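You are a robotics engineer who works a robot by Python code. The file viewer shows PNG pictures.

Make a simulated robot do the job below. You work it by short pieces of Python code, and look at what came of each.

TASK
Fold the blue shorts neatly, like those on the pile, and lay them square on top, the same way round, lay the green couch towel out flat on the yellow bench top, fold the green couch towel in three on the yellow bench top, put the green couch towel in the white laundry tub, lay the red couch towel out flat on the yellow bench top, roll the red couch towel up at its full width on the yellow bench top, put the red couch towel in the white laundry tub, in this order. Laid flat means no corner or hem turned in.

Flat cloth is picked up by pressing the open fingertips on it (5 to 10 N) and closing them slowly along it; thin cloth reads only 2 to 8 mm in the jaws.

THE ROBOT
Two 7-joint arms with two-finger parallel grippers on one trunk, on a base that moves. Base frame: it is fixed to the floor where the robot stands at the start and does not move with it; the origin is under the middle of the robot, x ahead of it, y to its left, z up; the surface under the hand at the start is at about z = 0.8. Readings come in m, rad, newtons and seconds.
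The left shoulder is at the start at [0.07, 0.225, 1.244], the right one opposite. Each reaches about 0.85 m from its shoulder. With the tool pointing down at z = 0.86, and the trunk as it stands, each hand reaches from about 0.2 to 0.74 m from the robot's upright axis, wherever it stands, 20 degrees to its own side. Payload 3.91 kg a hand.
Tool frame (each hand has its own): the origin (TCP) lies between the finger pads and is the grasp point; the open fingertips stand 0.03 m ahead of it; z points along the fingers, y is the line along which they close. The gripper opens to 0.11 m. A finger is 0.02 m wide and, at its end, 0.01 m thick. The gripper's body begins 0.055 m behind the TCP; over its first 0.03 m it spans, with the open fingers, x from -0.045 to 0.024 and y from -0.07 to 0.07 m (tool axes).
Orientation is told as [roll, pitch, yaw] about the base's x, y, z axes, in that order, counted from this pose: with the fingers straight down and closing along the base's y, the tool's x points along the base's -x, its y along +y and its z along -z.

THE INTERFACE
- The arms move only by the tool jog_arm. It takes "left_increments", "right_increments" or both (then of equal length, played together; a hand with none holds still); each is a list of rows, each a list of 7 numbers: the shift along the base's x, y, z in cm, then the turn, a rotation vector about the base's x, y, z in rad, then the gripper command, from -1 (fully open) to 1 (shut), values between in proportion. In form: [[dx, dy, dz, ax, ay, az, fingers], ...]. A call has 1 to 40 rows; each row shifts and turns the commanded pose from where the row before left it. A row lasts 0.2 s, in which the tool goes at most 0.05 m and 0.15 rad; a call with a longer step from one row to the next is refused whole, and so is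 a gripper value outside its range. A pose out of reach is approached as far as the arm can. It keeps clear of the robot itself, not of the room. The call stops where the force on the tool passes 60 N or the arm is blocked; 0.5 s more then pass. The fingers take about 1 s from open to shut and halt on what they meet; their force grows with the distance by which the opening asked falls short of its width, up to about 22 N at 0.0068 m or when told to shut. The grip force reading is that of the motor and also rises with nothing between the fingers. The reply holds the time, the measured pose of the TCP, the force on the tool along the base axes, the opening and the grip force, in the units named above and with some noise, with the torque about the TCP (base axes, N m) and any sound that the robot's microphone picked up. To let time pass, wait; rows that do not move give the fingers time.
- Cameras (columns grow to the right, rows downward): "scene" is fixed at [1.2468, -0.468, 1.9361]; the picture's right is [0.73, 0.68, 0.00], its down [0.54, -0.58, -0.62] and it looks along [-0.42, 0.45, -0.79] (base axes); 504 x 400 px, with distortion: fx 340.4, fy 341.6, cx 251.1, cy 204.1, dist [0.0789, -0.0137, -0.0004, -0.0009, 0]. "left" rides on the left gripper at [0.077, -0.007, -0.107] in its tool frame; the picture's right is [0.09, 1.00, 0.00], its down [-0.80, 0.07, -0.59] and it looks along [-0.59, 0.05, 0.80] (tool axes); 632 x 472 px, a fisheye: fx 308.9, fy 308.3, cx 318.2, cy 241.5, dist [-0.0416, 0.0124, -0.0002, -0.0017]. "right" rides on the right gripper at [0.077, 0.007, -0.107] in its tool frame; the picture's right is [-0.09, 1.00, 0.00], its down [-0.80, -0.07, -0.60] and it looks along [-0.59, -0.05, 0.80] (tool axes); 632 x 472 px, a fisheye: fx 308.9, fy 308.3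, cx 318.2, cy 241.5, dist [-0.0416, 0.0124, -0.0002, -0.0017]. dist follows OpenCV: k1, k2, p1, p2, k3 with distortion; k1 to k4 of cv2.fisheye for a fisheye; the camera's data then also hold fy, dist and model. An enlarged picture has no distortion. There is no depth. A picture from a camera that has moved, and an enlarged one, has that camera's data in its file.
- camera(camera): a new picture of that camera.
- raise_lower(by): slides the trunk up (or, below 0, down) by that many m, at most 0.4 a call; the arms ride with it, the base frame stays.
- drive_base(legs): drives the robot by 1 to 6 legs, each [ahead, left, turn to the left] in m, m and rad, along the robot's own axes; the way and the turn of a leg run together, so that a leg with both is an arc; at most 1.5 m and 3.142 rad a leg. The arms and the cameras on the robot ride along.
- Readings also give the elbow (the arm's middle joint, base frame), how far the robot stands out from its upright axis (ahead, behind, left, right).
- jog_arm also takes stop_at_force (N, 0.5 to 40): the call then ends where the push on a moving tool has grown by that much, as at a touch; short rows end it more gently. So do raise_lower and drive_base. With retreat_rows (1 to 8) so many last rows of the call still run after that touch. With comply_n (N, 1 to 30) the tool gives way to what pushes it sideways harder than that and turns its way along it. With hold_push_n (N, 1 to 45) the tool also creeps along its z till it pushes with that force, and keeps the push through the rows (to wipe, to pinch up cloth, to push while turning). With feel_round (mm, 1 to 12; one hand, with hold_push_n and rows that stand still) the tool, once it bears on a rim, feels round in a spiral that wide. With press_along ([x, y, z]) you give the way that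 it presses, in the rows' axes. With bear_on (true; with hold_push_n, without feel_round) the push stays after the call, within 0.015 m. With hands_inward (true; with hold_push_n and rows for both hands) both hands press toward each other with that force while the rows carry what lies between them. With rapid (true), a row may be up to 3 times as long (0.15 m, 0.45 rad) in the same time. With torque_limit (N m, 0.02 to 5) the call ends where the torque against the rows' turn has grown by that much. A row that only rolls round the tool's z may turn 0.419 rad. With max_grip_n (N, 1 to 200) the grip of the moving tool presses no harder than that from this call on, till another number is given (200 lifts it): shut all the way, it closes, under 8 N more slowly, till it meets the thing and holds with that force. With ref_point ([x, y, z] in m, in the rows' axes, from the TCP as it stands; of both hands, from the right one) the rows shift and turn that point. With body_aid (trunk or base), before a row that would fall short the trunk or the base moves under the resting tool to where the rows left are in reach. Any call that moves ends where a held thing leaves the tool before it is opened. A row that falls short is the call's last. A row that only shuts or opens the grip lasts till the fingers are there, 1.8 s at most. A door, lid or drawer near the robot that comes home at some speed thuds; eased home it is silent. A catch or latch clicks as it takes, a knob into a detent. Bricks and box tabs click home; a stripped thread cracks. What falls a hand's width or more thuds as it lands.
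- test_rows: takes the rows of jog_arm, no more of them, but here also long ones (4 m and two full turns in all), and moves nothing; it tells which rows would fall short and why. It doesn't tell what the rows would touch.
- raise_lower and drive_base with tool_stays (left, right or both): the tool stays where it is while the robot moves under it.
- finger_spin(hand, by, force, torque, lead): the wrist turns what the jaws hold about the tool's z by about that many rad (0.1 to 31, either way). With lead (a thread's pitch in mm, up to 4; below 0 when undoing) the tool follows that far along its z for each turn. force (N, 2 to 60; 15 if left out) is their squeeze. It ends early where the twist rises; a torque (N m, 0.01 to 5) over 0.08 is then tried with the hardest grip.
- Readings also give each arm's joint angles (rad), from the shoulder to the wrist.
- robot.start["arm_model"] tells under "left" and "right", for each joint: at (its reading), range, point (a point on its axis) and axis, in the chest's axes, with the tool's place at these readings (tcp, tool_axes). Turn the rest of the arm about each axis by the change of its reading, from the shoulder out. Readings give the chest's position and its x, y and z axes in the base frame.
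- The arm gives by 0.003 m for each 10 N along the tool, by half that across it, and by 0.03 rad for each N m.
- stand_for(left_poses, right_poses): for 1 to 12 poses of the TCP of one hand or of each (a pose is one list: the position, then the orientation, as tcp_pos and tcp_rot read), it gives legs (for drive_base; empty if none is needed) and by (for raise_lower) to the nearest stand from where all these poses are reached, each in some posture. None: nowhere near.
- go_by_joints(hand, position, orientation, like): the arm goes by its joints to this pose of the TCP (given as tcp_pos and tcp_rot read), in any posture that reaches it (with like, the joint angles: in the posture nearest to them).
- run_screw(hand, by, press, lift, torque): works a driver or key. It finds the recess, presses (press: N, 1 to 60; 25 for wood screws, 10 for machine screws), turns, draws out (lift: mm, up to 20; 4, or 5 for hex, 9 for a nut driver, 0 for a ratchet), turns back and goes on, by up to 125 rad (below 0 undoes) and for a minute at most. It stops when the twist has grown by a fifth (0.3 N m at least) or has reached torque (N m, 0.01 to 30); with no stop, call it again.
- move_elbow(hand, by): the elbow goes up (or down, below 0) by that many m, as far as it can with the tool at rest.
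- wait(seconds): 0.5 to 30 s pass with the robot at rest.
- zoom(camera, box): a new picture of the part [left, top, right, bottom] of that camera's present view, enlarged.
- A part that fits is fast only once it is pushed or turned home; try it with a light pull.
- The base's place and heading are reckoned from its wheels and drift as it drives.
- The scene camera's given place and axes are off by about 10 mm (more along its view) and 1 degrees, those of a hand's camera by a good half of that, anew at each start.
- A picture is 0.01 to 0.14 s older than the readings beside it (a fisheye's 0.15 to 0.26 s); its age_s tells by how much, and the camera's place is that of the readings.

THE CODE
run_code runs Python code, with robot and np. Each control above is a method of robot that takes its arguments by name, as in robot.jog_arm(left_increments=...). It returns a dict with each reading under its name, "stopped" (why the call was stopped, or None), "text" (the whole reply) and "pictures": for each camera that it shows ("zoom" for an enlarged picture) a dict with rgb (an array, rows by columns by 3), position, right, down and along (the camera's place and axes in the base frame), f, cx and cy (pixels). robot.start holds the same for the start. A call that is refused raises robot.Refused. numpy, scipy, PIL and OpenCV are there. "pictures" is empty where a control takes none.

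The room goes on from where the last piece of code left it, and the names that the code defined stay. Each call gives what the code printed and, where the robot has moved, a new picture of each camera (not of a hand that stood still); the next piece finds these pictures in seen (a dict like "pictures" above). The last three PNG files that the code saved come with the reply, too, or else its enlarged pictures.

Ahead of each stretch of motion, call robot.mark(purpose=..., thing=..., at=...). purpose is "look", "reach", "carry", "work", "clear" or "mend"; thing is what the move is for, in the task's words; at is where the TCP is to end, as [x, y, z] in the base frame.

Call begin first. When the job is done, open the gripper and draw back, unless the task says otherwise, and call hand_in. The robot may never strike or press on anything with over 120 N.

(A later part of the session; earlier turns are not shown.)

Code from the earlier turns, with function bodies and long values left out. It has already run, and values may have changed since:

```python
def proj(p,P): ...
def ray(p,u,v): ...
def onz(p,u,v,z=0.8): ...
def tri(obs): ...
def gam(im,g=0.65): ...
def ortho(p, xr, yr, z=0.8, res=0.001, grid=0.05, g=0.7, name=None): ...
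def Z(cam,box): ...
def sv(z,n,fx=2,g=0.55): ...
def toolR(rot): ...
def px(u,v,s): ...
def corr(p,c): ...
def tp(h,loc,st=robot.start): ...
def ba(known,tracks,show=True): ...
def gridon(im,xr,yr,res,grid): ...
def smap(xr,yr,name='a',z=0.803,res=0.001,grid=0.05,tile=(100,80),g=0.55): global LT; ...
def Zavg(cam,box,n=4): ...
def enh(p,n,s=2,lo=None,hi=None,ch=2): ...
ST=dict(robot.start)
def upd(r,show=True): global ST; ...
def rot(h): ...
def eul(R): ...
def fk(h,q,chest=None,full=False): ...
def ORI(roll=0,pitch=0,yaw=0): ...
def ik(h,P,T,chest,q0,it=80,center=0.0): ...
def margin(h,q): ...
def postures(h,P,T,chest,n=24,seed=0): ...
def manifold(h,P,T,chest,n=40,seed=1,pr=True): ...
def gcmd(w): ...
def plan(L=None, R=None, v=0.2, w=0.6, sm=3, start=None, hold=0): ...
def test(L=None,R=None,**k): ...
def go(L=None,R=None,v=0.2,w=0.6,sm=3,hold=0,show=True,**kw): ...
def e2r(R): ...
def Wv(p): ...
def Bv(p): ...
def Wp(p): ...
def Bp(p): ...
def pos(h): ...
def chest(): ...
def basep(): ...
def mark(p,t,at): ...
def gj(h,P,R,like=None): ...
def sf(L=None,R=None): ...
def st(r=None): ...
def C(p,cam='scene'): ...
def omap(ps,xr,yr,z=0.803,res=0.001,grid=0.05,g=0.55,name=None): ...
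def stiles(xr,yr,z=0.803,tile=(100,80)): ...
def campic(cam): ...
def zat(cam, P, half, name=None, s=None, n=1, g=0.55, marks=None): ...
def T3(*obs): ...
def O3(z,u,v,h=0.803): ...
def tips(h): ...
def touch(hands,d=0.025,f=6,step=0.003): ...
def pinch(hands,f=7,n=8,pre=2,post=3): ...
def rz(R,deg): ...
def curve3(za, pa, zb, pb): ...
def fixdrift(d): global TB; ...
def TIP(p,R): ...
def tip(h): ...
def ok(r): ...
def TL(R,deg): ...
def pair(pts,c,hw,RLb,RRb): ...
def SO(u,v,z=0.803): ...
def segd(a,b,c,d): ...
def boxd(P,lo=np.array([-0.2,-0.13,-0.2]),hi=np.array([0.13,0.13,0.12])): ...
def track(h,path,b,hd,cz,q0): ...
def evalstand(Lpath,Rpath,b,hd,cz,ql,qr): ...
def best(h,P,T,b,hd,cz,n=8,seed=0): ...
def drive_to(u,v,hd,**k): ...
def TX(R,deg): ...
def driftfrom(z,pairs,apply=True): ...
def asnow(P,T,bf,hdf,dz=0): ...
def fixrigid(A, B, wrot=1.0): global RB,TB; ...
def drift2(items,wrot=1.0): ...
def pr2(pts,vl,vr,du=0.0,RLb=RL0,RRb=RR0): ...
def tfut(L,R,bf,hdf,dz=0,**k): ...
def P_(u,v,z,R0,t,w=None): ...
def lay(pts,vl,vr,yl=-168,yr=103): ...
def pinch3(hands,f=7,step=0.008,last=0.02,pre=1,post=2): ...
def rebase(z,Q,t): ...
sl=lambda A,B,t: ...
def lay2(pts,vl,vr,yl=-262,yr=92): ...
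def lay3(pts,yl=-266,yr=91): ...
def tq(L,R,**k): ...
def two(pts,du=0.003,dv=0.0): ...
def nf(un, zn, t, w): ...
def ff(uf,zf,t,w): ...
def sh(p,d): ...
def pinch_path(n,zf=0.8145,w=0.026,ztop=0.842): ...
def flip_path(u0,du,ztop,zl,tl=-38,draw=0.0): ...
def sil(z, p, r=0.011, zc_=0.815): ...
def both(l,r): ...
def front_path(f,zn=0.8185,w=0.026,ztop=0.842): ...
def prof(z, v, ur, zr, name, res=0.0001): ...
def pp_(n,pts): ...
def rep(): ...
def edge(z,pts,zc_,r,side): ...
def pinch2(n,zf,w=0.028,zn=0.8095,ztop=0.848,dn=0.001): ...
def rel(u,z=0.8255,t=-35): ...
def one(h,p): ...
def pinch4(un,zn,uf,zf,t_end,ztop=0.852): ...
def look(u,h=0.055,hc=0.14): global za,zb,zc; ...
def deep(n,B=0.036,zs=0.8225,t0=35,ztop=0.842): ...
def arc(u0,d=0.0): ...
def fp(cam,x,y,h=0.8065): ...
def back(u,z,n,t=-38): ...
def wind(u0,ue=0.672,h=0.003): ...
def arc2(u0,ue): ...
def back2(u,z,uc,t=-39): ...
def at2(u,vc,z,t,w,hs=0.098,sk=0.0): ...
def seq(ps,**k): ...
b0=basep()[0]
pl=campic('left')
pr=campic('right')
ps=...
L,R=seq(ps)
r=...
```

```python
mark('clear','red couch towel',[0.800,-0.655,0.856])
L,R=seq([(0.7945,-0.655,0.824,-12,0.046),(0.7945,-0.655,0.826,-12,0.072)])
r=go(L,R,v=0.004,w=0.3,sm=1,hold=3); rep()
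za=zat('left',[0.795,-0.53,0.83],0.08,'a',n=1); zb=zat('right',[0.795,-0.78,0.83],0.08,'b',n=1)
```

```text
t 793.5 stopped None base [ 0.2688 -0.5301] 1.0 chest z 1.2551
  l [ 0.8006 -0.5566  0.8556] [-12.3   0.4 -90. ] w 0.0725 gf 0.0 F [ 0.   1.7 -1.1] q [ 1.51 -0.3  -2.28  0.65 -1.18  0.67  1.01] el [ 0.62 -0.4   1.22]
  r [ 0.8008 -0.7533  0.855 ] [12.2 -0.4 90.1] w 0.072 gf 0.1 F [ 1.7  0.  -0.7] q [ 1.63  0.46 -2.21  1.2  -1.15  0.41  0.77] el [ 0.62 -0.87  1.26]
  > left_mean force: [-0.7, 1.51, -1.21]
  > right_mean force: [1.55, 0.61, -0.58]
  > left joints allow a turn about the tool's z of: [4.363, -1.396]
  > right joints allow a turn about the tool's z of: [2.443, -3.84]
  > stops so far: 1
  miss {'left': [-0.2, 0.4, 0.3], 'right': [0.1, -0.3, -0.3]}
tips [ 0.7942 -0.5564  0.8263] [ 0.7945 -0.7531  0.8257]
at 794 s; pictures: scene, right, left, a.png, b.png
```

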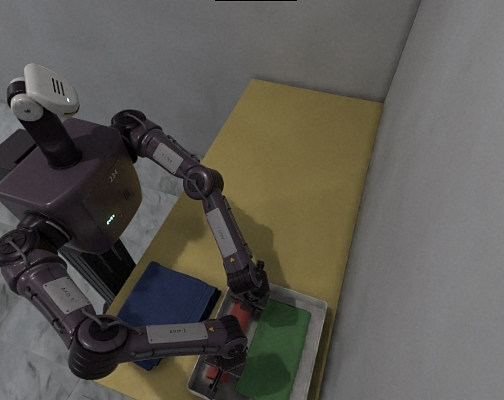

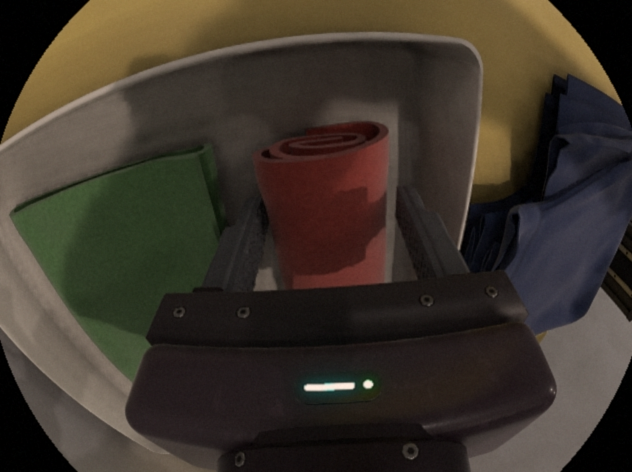

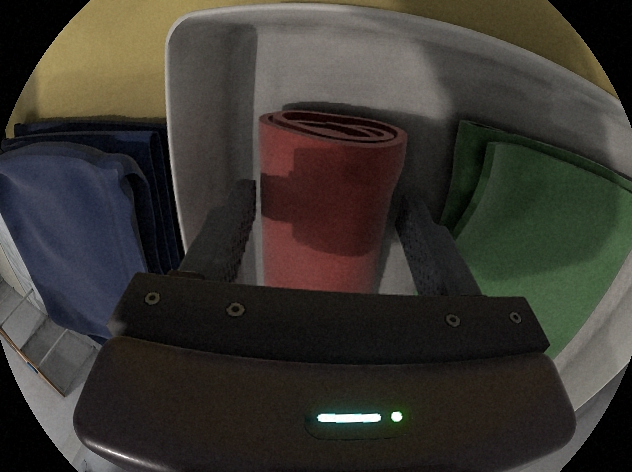

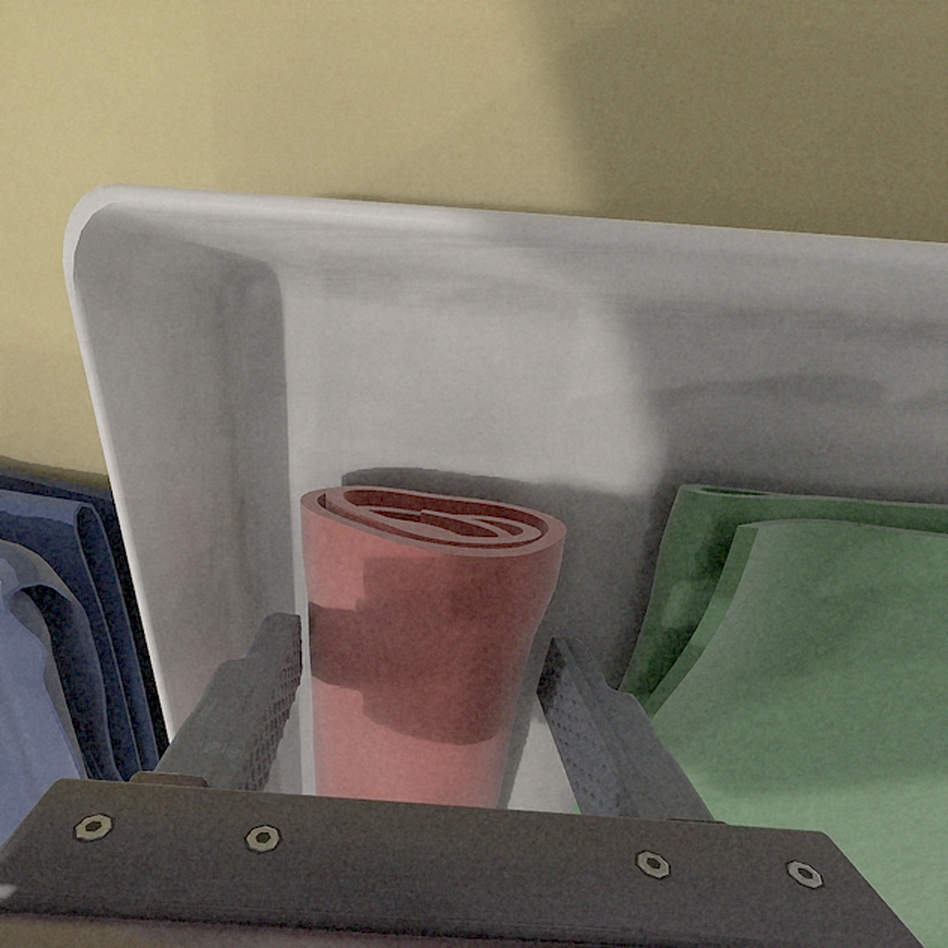

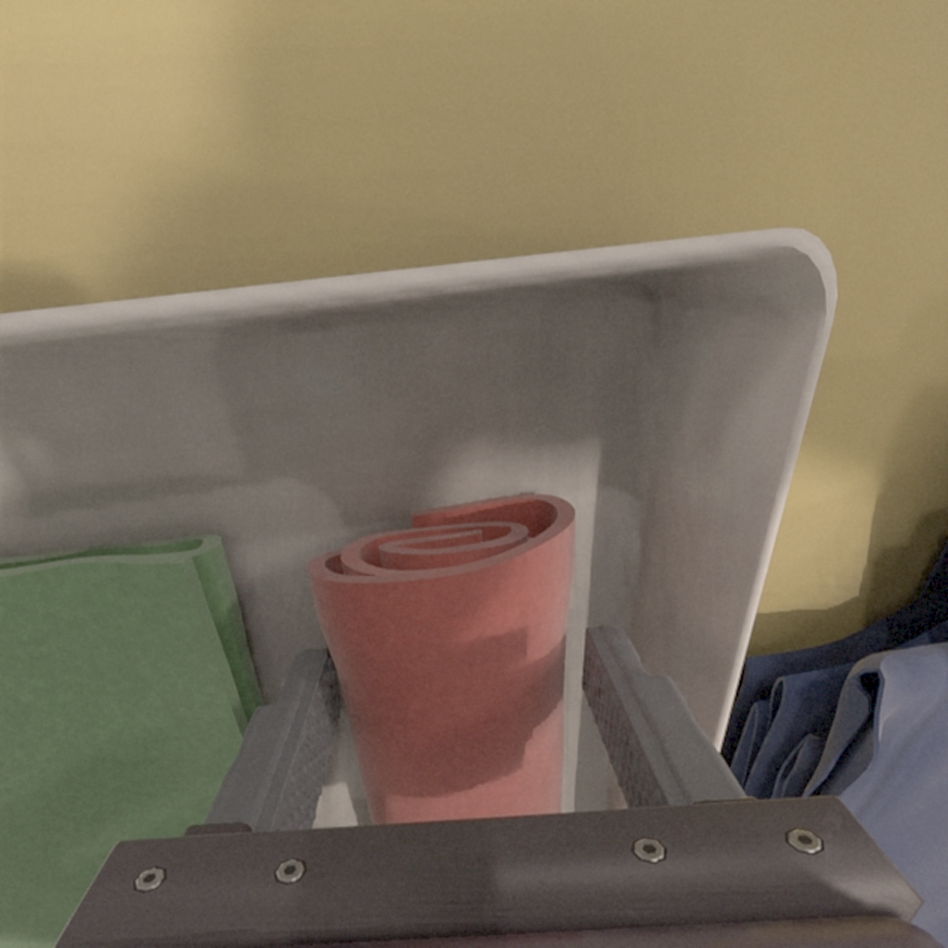

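```python
L,R=seq([(0.803,-0.655,0.870,-12,0.080),(0.785,-0.655,0.95,-8,0.11),(0.62,-0.655,1.06,0,0.11)])
if 'every row' in test(L,R,v=[0.08,0.18,0.2],sm=3)['text']:
    mark('clear','red couch towel',[0.62,-0.655,1.09])
    r=go(L,R,v=[0.08,0.18,0.2],w=0.5,sm=3); rep()
    upd(robot.wait(seconds=2.0),show=False)
    za=zat('left',[0.57,-0.66,0.86],0.24,'a',n=1); zb=zat('right',[0.57,-0.68,0.86],0.24,'b',n=1)
    zs=zat('scene',[0.88,-0.65,0.83],0.22,'c',n=3)
```

```text
13 rows: every row is in reach
t 797.2 stopped None base [ 0.2688 -0.5301] 1.0 chest z 1.2533
  l [ 0.6196 -0.5571  1.0902] [  0.2  -0.1 -90. ] w 0.1076 gf 0.1 F [ 1.   0.9 -0.7] q [ 2.21  0.16 -1.8   1.98 -1.19  0.52  1.83] el [ 0.58 -0.27  1.43]
  r [ 0.6198 -0.7525  1.0914] [ 0.   0.2 89.5] w 0.1079 gf 0.0 F [-0.1  0.2 -0.8] q [ 2.51  1.   -2.2   2.37 -1.38  0.47  1.28] el [ 0.46 -1.    1.39]
  > left joints allow a turn about the tool's z of: [5.236, -1.222]
  > right joints allow a turn about the tool's z of: [1.745, -4.189]
  > stops so far: 1
  miss {'left': [-0.4, -0.1, 0.2], 'right': [-0.2, 0.5, 1.4]}
tips [ 0.6197 -0.5572  1.0602] [ 0.6198 -0.7526  1.0614]
at 799 s; pictures: scene, right, left, a.png, b.png, c.png
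```

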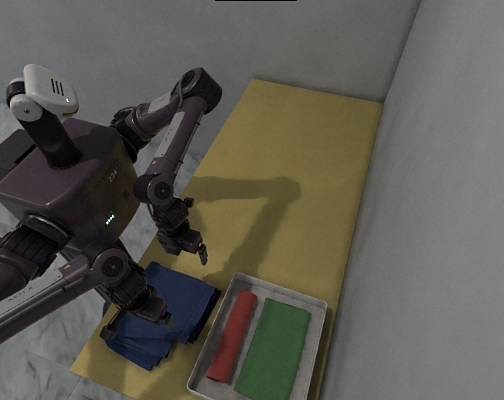

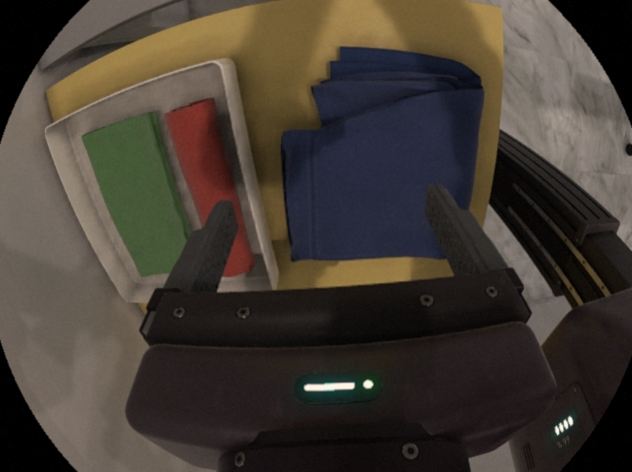

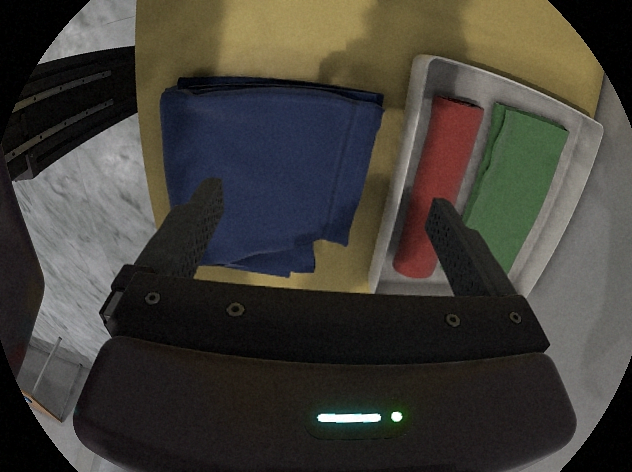

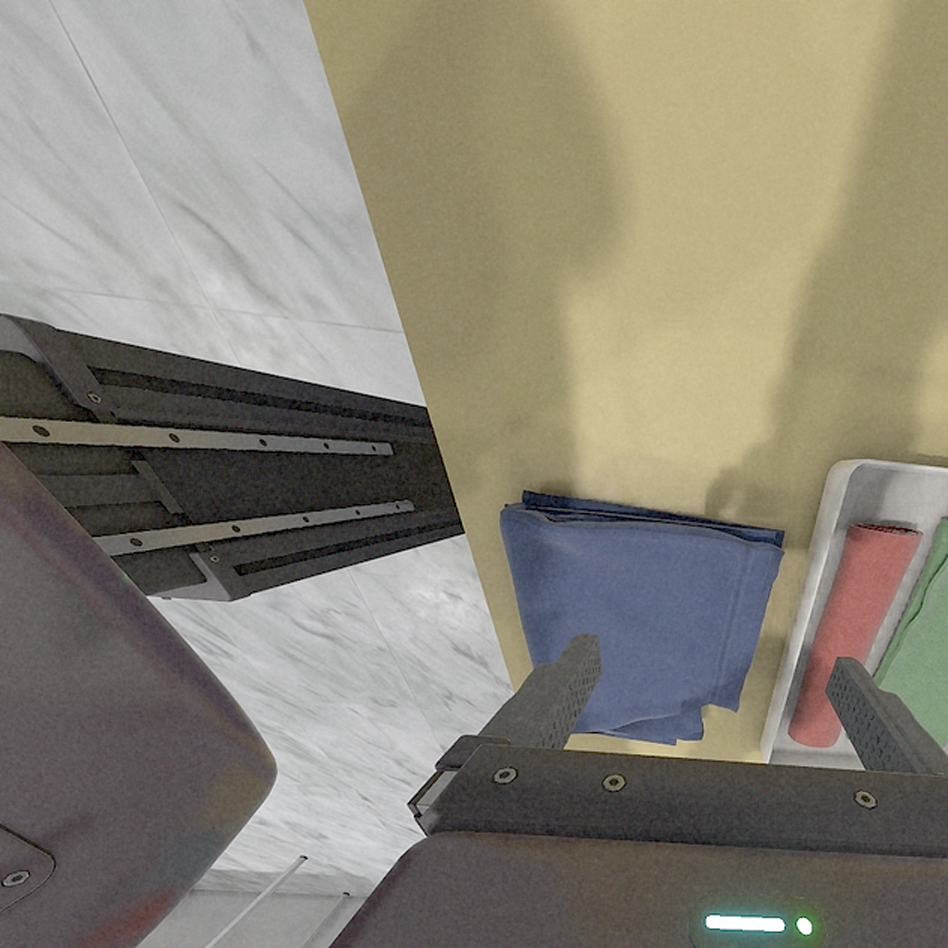

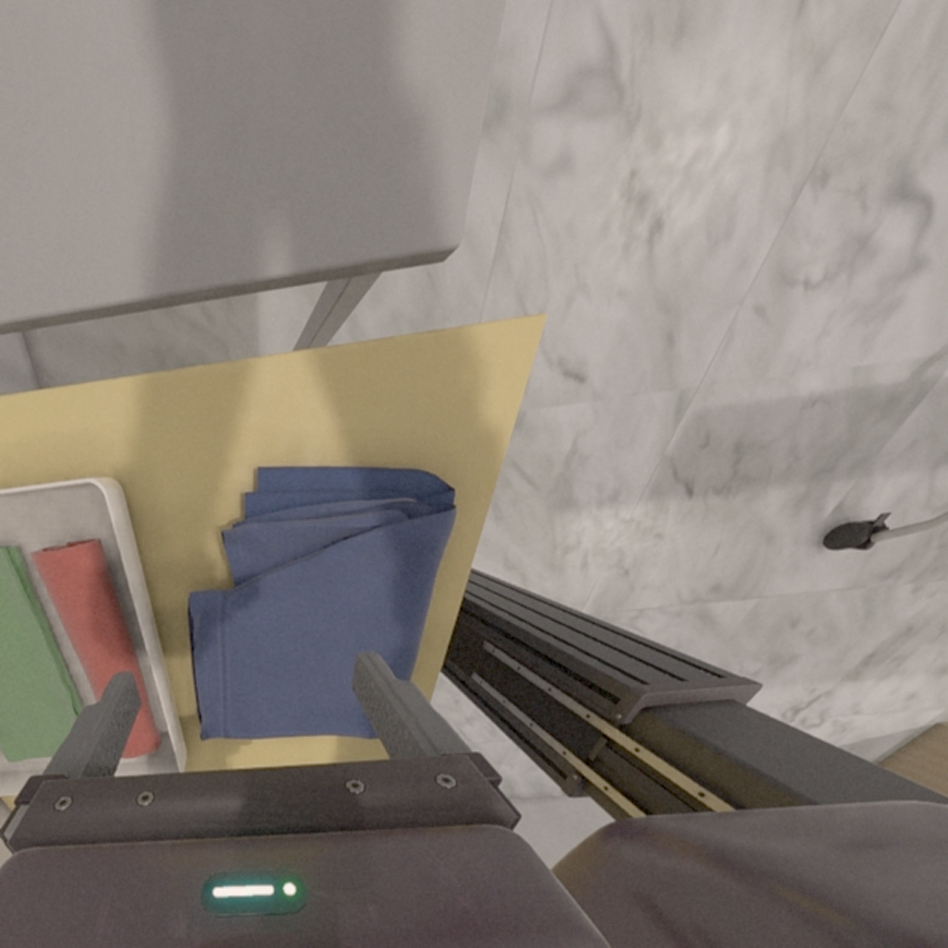

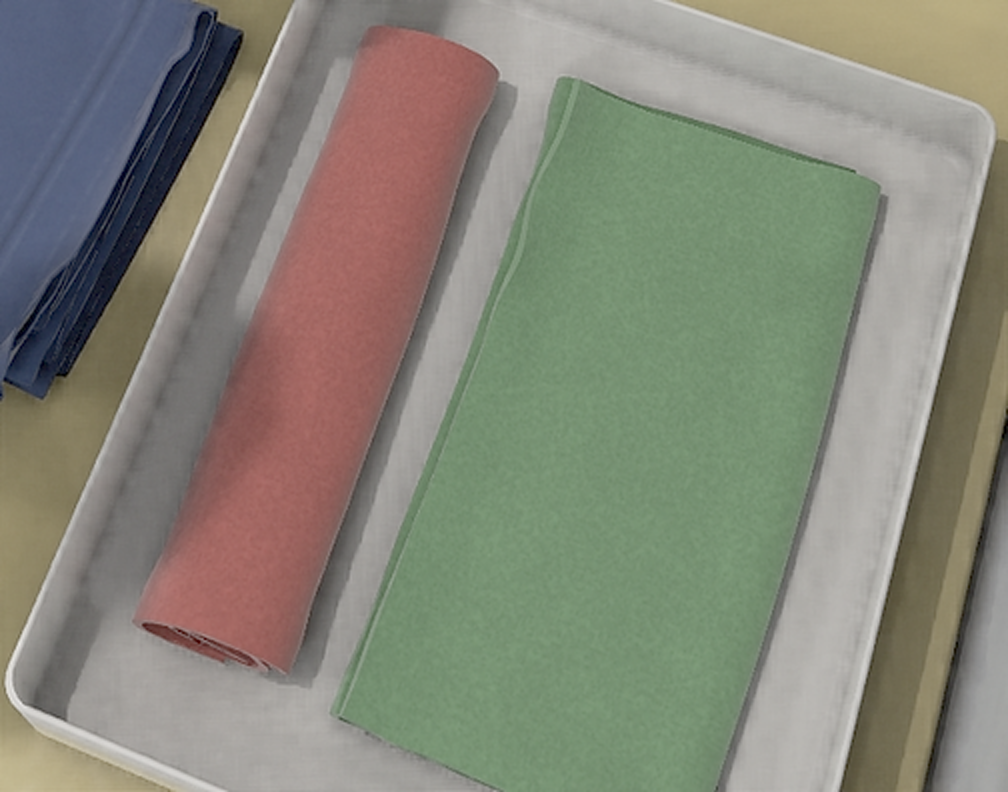

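```python
za=zat('left',[0.56,-0.63,0.86],0.125,'a',n=2,g=0.45); zb=zat('right',[0.56,-0.70,0.86],0.135,'b',n=2,g=0.45)
zr=zat('scene',[0.795,-0.78,0.825],0.06,'c',n=4); st()
```

```text
t 799.2 stopped None base [ 0.2688 -0.5301] 1.0 chest z 1.2533
  l [ 0.6197 -0.557   1.0901] [  0.2  -0.1 -90. ] w 0.1076 gf 0.1 F [ 0.8  1.  -0.9] q [ 2.21  0.16 -1.8   1.98 -1.19  0.52  1.83] el [ 0.58 -0.27  1.43]
  r [ 0.6198 -0.7524  1.0914] [ 0.   0.1 89.5] w 0.1079 gf 0.1 F [-0.   0.1 -0.9] q [ 2.51  1.   -2.2   2.37 -1.38  0.47  1.28] el [ 0.46 -1.    1.39]
at 799 s; pictures: a.png, b.png, c.png
```

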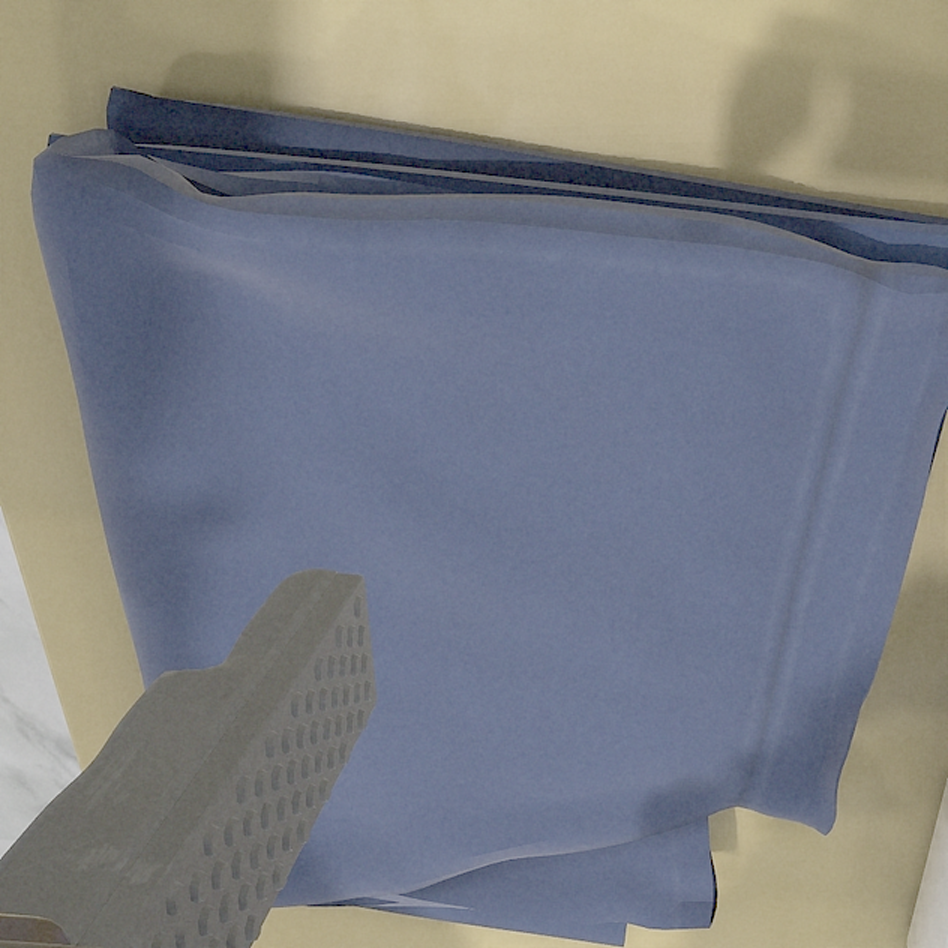

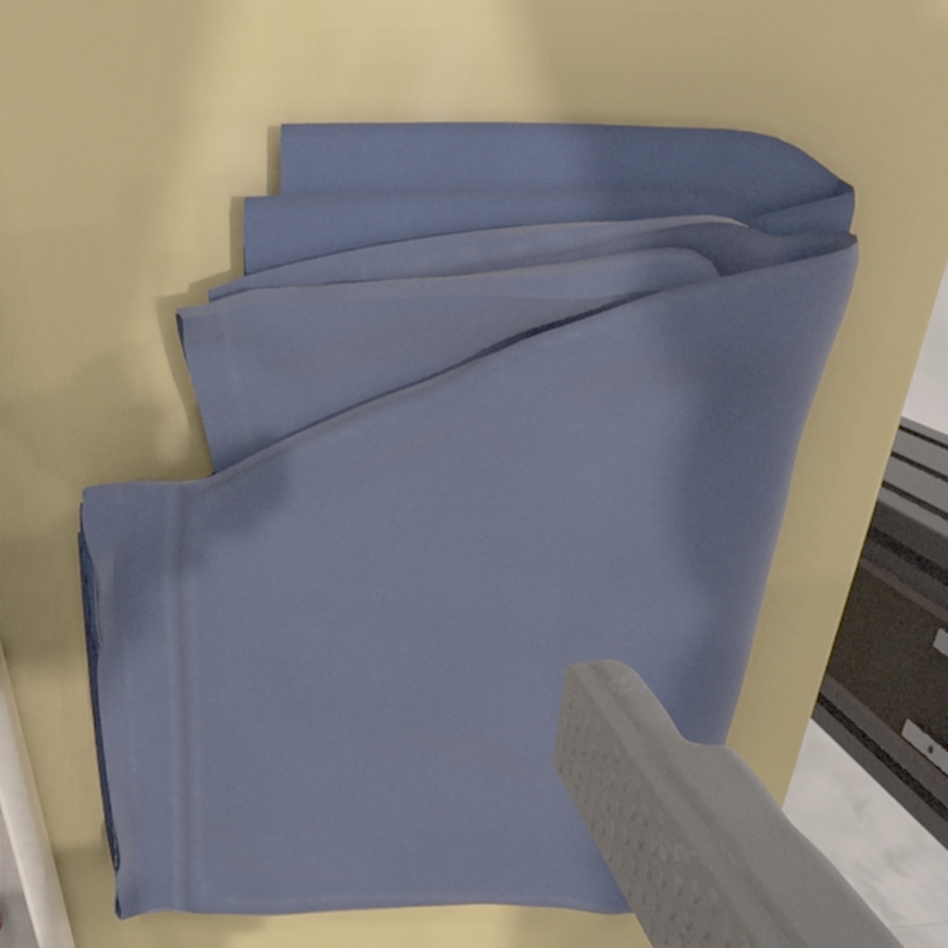

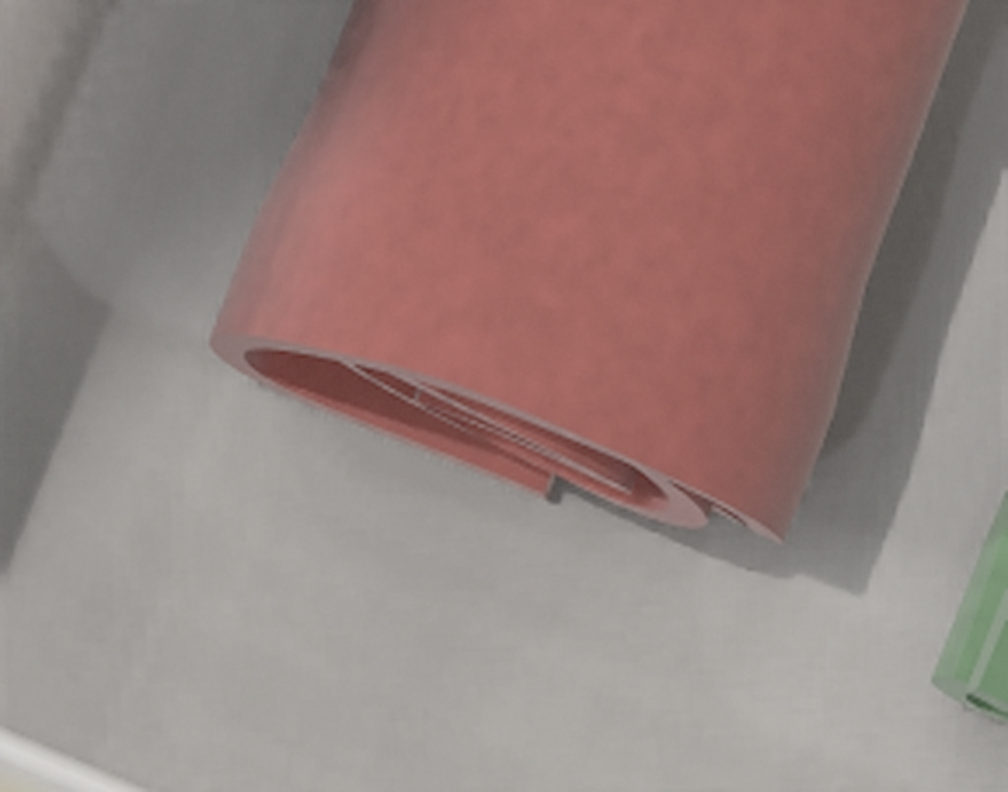

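Request:
hand_in()

```text
Handed in.
```

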